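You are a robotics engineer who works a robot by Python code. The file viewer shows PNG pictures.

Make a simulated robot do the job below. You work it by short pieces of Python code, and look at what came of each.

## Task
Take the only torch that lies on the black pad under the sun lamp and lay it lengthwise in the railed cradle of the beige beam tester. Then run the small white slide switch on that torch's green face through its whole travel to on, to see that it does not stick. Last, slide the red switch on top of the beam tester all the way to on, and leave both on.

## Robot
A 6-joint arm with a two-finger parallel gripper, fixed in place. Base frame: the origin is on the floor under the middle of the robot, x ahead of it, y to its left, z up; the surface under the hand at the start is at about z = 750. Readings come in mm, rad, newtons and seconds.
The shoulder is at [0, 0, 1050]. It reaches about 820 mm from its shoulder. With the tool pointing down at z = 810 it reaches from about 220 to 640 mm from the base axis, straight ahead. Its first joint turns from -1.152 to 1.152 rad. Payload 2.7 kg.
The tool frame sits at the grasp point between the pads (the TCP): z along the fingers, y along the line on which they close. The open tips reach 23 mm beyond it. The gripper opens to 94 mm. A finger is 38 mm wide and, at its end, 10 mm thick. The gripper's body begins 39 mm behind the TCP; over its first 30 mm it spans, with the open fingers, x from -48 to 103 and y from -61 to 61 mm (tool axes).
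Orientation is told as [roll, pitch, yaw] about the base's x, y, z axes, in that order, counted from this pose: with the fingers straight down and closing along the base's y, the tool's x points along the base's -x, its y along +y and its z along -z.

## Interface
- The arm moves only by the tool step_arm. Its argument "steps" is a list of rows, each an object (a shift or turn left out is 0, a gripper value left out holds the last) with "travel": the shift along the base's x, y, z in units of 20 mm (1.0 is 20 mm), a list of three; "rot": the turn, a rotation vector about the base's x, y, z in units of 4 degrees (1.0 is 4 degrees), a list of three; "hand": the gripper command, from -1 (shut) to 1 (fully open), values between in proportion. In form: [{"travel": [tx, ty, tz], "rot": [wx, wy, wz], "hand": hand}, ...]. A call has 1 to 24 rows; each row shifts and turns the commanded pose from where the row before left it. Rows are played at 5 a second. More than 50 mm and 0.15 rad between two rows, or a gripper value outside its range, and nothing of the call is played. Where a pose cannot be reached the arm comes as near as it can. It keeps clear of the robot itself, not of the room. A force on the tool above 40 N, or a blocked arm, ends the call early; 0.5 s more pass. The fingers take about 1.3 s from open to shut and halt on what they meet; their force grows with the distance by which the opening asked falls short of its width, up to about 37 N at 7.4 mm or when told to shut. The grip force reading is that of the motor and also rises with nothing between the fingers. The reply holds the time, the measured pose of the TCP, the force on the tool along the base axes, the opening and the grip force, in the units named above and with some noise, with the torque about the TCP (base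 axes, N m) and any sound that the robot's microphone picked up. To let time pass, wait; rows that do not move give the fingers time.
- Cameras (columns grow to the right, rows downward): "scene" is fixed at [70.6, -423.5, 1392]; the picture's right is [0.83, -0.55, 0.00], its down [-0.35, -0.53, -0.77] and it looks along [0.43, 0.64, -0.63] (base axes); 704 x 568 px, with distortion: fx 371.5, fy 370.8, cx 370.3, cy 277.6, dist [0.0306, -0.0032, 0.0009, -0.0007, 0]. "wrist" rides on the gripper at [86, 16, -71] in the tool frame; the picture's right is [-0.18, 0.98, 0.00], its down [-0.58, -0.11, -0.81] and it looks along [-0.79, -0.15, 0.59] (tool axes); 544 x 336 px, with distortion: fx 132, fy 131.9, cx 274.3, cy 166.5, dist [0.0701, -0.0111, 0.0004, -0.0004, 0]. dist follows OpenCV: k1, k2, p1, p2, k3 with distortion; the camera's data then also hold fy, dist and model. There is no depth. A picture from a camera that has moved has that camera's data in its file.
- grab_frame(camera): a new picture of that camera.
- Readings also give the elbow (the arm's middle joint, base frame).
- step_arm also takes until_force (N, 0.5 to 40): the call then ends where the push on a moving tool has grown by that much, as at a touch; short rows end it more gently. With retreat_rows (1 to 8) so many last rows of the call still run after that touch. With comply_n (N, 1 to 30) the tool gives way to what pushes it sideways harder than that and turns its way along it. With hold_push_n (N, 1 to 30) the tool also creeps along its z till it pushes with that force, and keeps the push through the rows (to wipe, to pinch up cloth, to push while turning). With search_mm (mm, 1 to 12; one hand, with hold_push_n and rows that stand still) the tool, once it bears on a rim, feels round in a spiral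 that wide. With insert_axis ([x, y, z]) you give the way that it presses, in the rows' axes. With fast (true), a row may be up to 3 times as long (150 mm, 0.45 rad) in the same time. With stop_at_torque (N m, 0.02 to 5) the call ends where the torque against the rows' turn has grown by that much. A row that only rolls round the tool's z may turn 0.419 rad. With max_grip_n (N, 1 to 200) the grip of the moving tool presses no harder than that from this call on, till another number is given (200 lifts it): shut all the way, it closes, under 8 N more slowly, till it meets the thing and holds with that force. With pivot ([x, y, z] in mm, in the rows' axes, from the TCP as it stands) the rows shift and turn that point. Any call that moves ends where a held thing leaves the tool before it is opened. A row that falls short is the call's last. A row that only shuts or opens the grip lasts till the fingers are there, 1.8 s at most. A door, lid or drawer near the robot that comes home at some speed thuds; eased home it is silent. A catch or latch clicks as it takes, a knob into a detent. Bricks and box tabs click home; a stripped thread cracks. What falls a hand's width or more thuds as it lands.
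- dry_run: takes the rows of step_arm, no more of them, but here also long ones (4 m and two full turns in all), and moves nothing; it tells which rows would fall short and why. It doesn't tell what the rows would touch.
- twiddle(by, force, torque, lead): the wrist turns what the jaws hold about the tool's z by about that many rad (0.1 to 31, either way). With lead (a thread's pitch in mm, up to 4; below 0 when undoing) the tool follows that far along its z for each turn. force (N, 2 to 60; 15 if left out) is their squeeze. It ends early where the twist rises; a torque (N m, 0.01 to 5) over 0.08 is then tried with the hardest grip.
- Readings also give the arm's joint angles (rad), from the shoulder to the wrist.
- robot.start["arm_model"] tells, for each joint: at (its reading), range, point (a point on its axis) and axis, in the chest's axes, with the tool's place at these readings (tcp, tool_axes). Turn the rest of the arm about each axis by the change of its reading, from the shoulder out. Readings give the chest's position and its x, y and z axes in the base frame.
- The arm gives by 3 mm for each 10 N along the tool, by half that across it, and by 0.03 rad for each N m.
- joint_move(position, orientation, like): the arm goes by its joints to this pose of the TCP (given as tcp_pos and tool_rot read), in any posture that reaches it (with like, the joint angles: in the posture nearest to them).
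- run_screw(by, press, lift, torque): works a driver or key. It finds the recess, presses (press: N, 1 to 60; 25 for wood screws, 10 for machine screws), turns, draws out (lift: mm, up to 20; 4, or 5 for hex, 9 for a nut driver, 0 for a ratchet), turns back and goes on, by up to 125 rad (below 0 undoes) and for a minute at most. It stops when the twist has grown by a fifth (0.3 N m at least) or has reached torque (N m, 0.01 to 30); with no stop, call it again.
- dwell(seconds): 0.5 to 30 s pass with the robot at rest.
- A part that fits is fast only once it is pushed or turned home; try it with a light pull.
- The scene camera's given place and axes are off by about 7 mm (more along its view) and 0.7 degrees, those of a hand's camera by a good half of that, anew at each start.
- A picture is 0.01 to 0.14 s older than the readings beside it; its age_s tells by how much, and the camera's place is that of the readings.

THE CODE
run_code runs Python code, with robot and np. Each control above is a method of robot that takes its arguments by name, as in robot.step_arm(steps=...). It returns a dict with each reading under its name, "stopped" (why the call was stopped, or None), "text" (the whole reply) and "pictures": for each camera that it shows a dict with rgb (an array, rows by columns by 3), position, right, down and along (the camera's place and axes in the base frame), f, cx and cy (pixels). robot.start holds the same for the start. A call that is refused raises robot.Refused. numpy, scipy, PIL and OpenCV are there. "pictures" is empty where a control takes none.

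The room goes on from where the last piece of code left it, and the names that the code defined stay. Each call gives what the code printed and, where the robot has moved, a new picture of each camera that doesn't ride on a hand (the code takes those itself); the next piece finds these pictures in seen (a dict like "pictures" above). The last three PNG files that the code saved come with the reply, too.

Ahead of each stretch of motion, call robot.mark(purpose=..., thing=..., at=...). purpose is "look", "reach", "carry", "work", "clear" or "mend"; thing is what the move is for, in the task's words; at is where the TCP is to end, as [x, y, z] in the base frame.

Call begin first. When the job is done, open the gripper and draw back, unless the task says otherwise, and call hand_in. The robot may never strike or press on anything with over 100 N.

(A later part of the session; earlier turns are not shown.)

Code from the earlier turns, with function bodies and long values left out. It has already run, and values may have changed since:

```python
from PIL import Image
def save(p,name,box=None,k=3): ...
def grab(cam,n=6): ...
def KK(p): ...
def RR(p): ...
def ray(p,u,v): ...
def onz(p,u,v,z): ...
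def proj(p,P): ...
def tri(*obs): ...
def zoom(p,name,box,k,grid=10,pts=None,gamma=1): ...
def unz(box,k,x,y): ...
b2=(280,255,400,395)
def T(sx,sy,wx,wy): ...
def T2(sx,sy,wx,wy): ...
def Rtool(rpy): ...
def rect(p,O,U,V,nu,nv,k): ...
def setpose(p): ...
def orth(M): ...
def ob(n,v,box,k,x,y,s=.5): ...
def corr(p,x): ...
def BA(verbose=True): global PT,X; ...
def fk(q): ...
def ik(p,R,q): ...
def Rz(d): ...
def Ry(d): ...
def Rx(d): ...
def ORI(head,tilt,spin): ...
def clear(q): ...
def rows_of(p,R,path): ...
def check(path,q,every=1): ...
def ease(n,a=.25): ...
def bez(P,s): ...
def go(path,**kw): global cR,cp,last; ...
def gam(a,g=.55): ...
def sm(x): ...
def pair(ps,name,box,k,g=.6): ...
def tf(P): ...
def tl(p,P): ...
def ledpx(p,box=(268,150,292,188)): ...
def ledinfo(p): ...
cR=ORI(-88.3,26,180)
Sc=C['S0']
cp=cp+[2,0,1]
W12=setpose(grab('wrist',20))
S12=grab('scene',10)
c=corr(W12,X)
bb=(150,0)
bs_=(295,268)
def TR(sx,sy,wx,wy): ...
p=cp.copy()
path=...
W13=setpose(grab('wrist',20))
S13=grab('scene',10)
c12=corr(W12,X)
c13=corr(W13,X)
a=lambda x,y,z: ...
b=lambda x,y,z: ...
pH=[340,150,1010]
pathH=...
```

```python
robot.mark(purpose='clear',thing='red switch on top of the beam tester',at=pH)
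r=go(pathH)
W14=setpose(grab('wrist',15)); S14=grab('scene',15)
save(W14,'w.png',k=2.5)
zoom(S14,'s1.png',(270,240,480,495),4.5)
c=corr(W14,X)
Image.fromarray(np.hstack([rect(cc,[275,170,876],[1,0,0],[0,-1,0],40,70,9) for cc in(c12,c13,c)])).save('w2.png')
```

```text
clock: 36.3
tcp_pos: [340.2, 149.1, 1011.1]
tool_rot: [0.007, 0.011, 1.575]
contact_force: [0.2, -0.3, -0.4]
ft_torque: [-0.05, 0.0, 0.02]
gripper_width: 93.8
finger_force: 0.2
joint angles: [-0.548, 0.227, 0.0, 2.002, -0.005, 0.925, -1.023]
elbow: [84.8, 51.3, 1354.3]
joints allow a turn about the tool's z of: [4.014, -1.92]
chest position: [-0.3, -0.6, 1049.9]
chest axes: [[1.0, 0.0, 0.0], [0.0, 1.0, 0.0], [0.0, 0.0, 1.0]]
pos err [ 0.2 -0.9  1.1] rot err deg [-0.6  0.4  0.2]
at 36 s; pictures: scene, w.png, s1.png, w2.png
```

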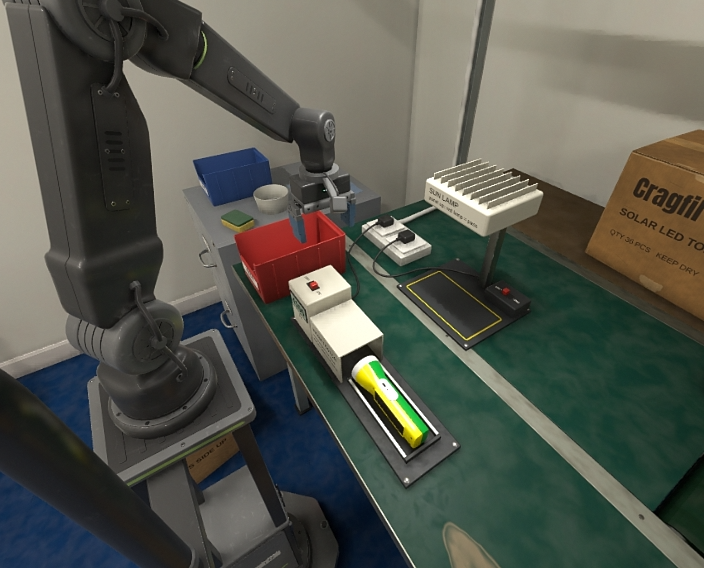

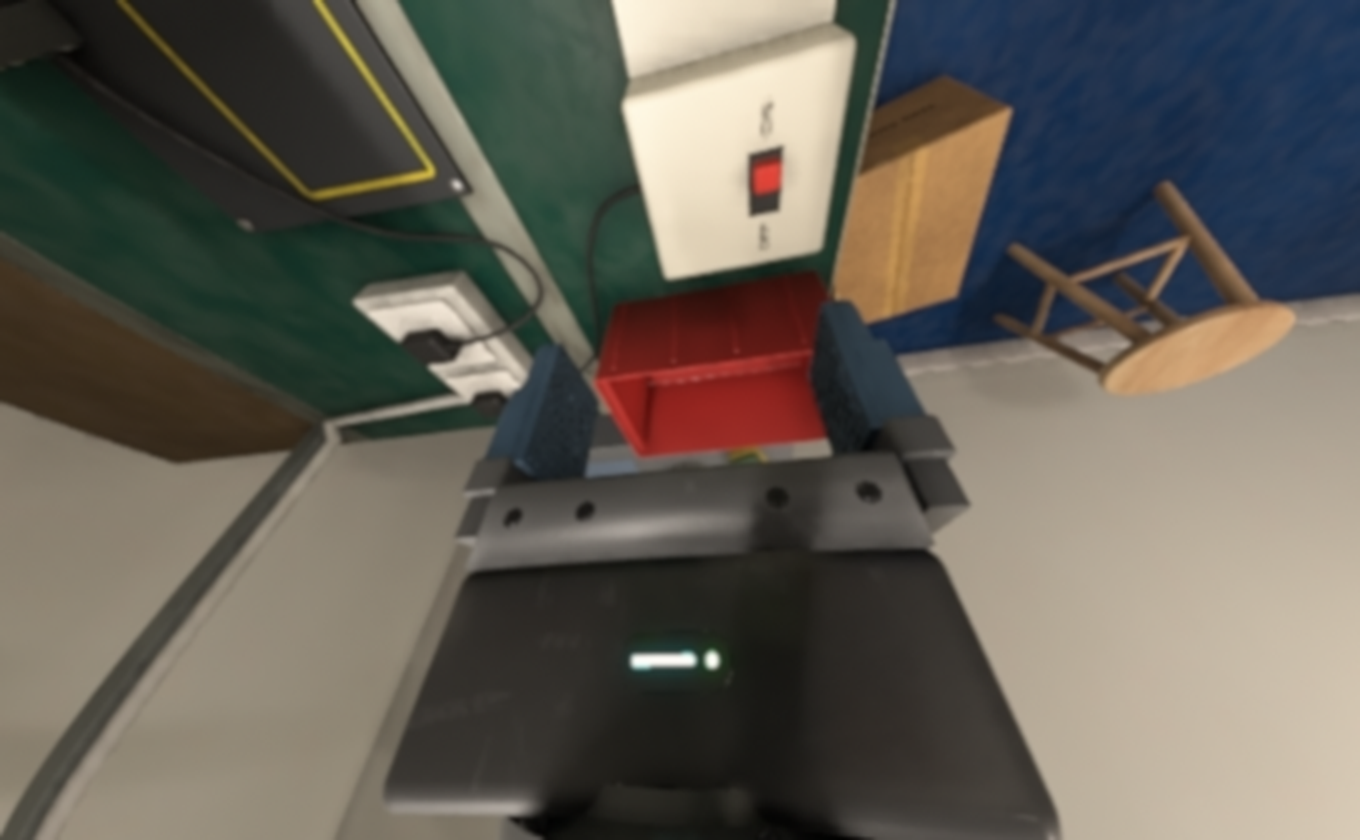

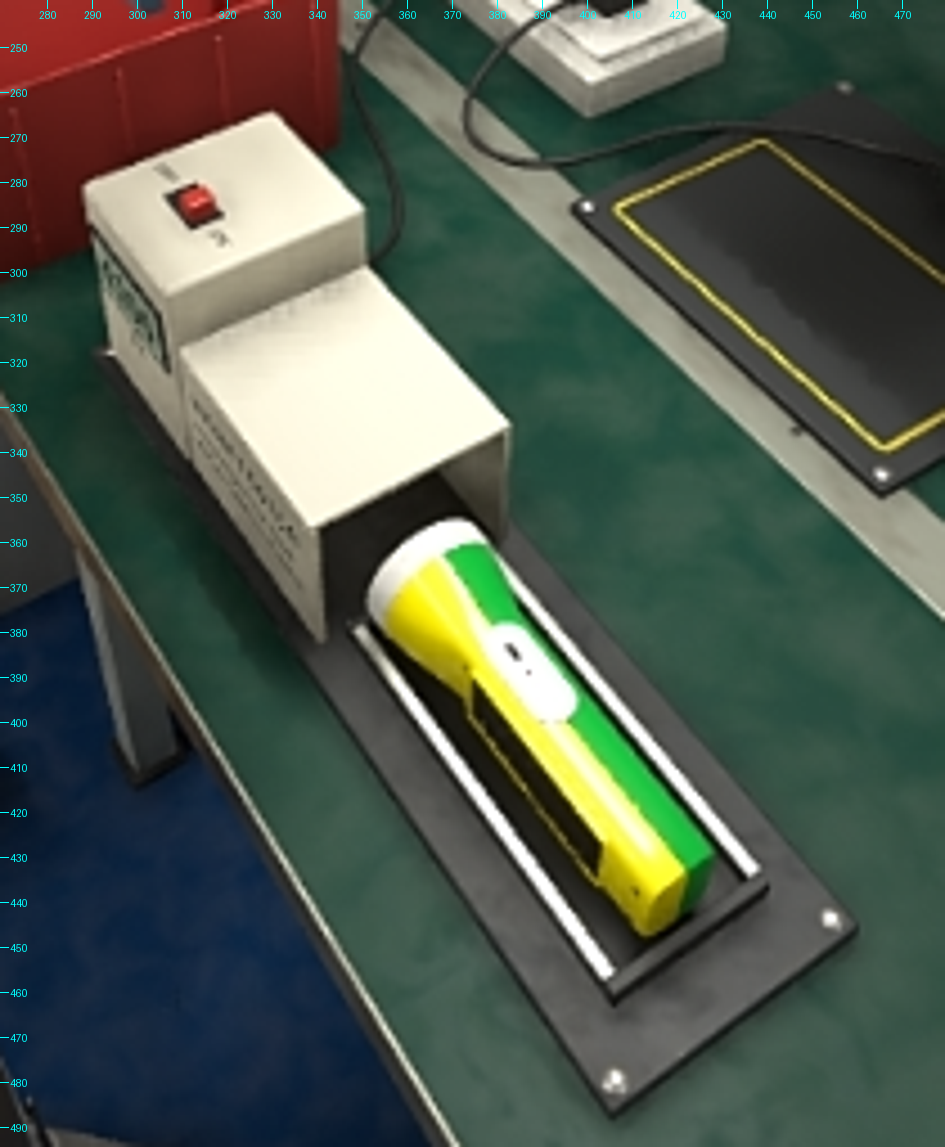

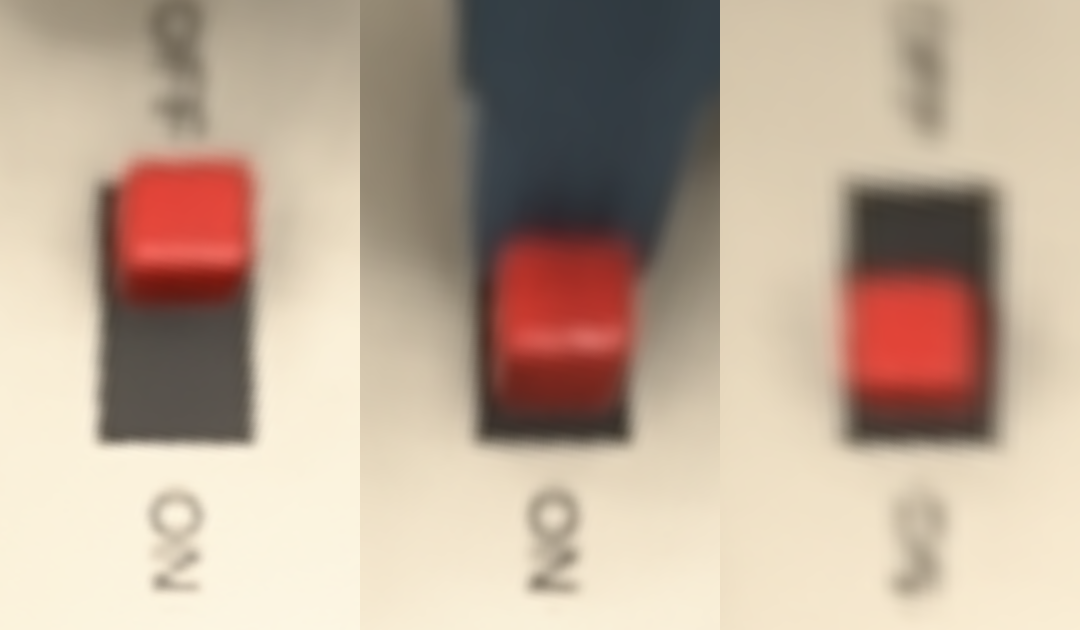

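Request:
hand_in()

```text
Handed in.
```

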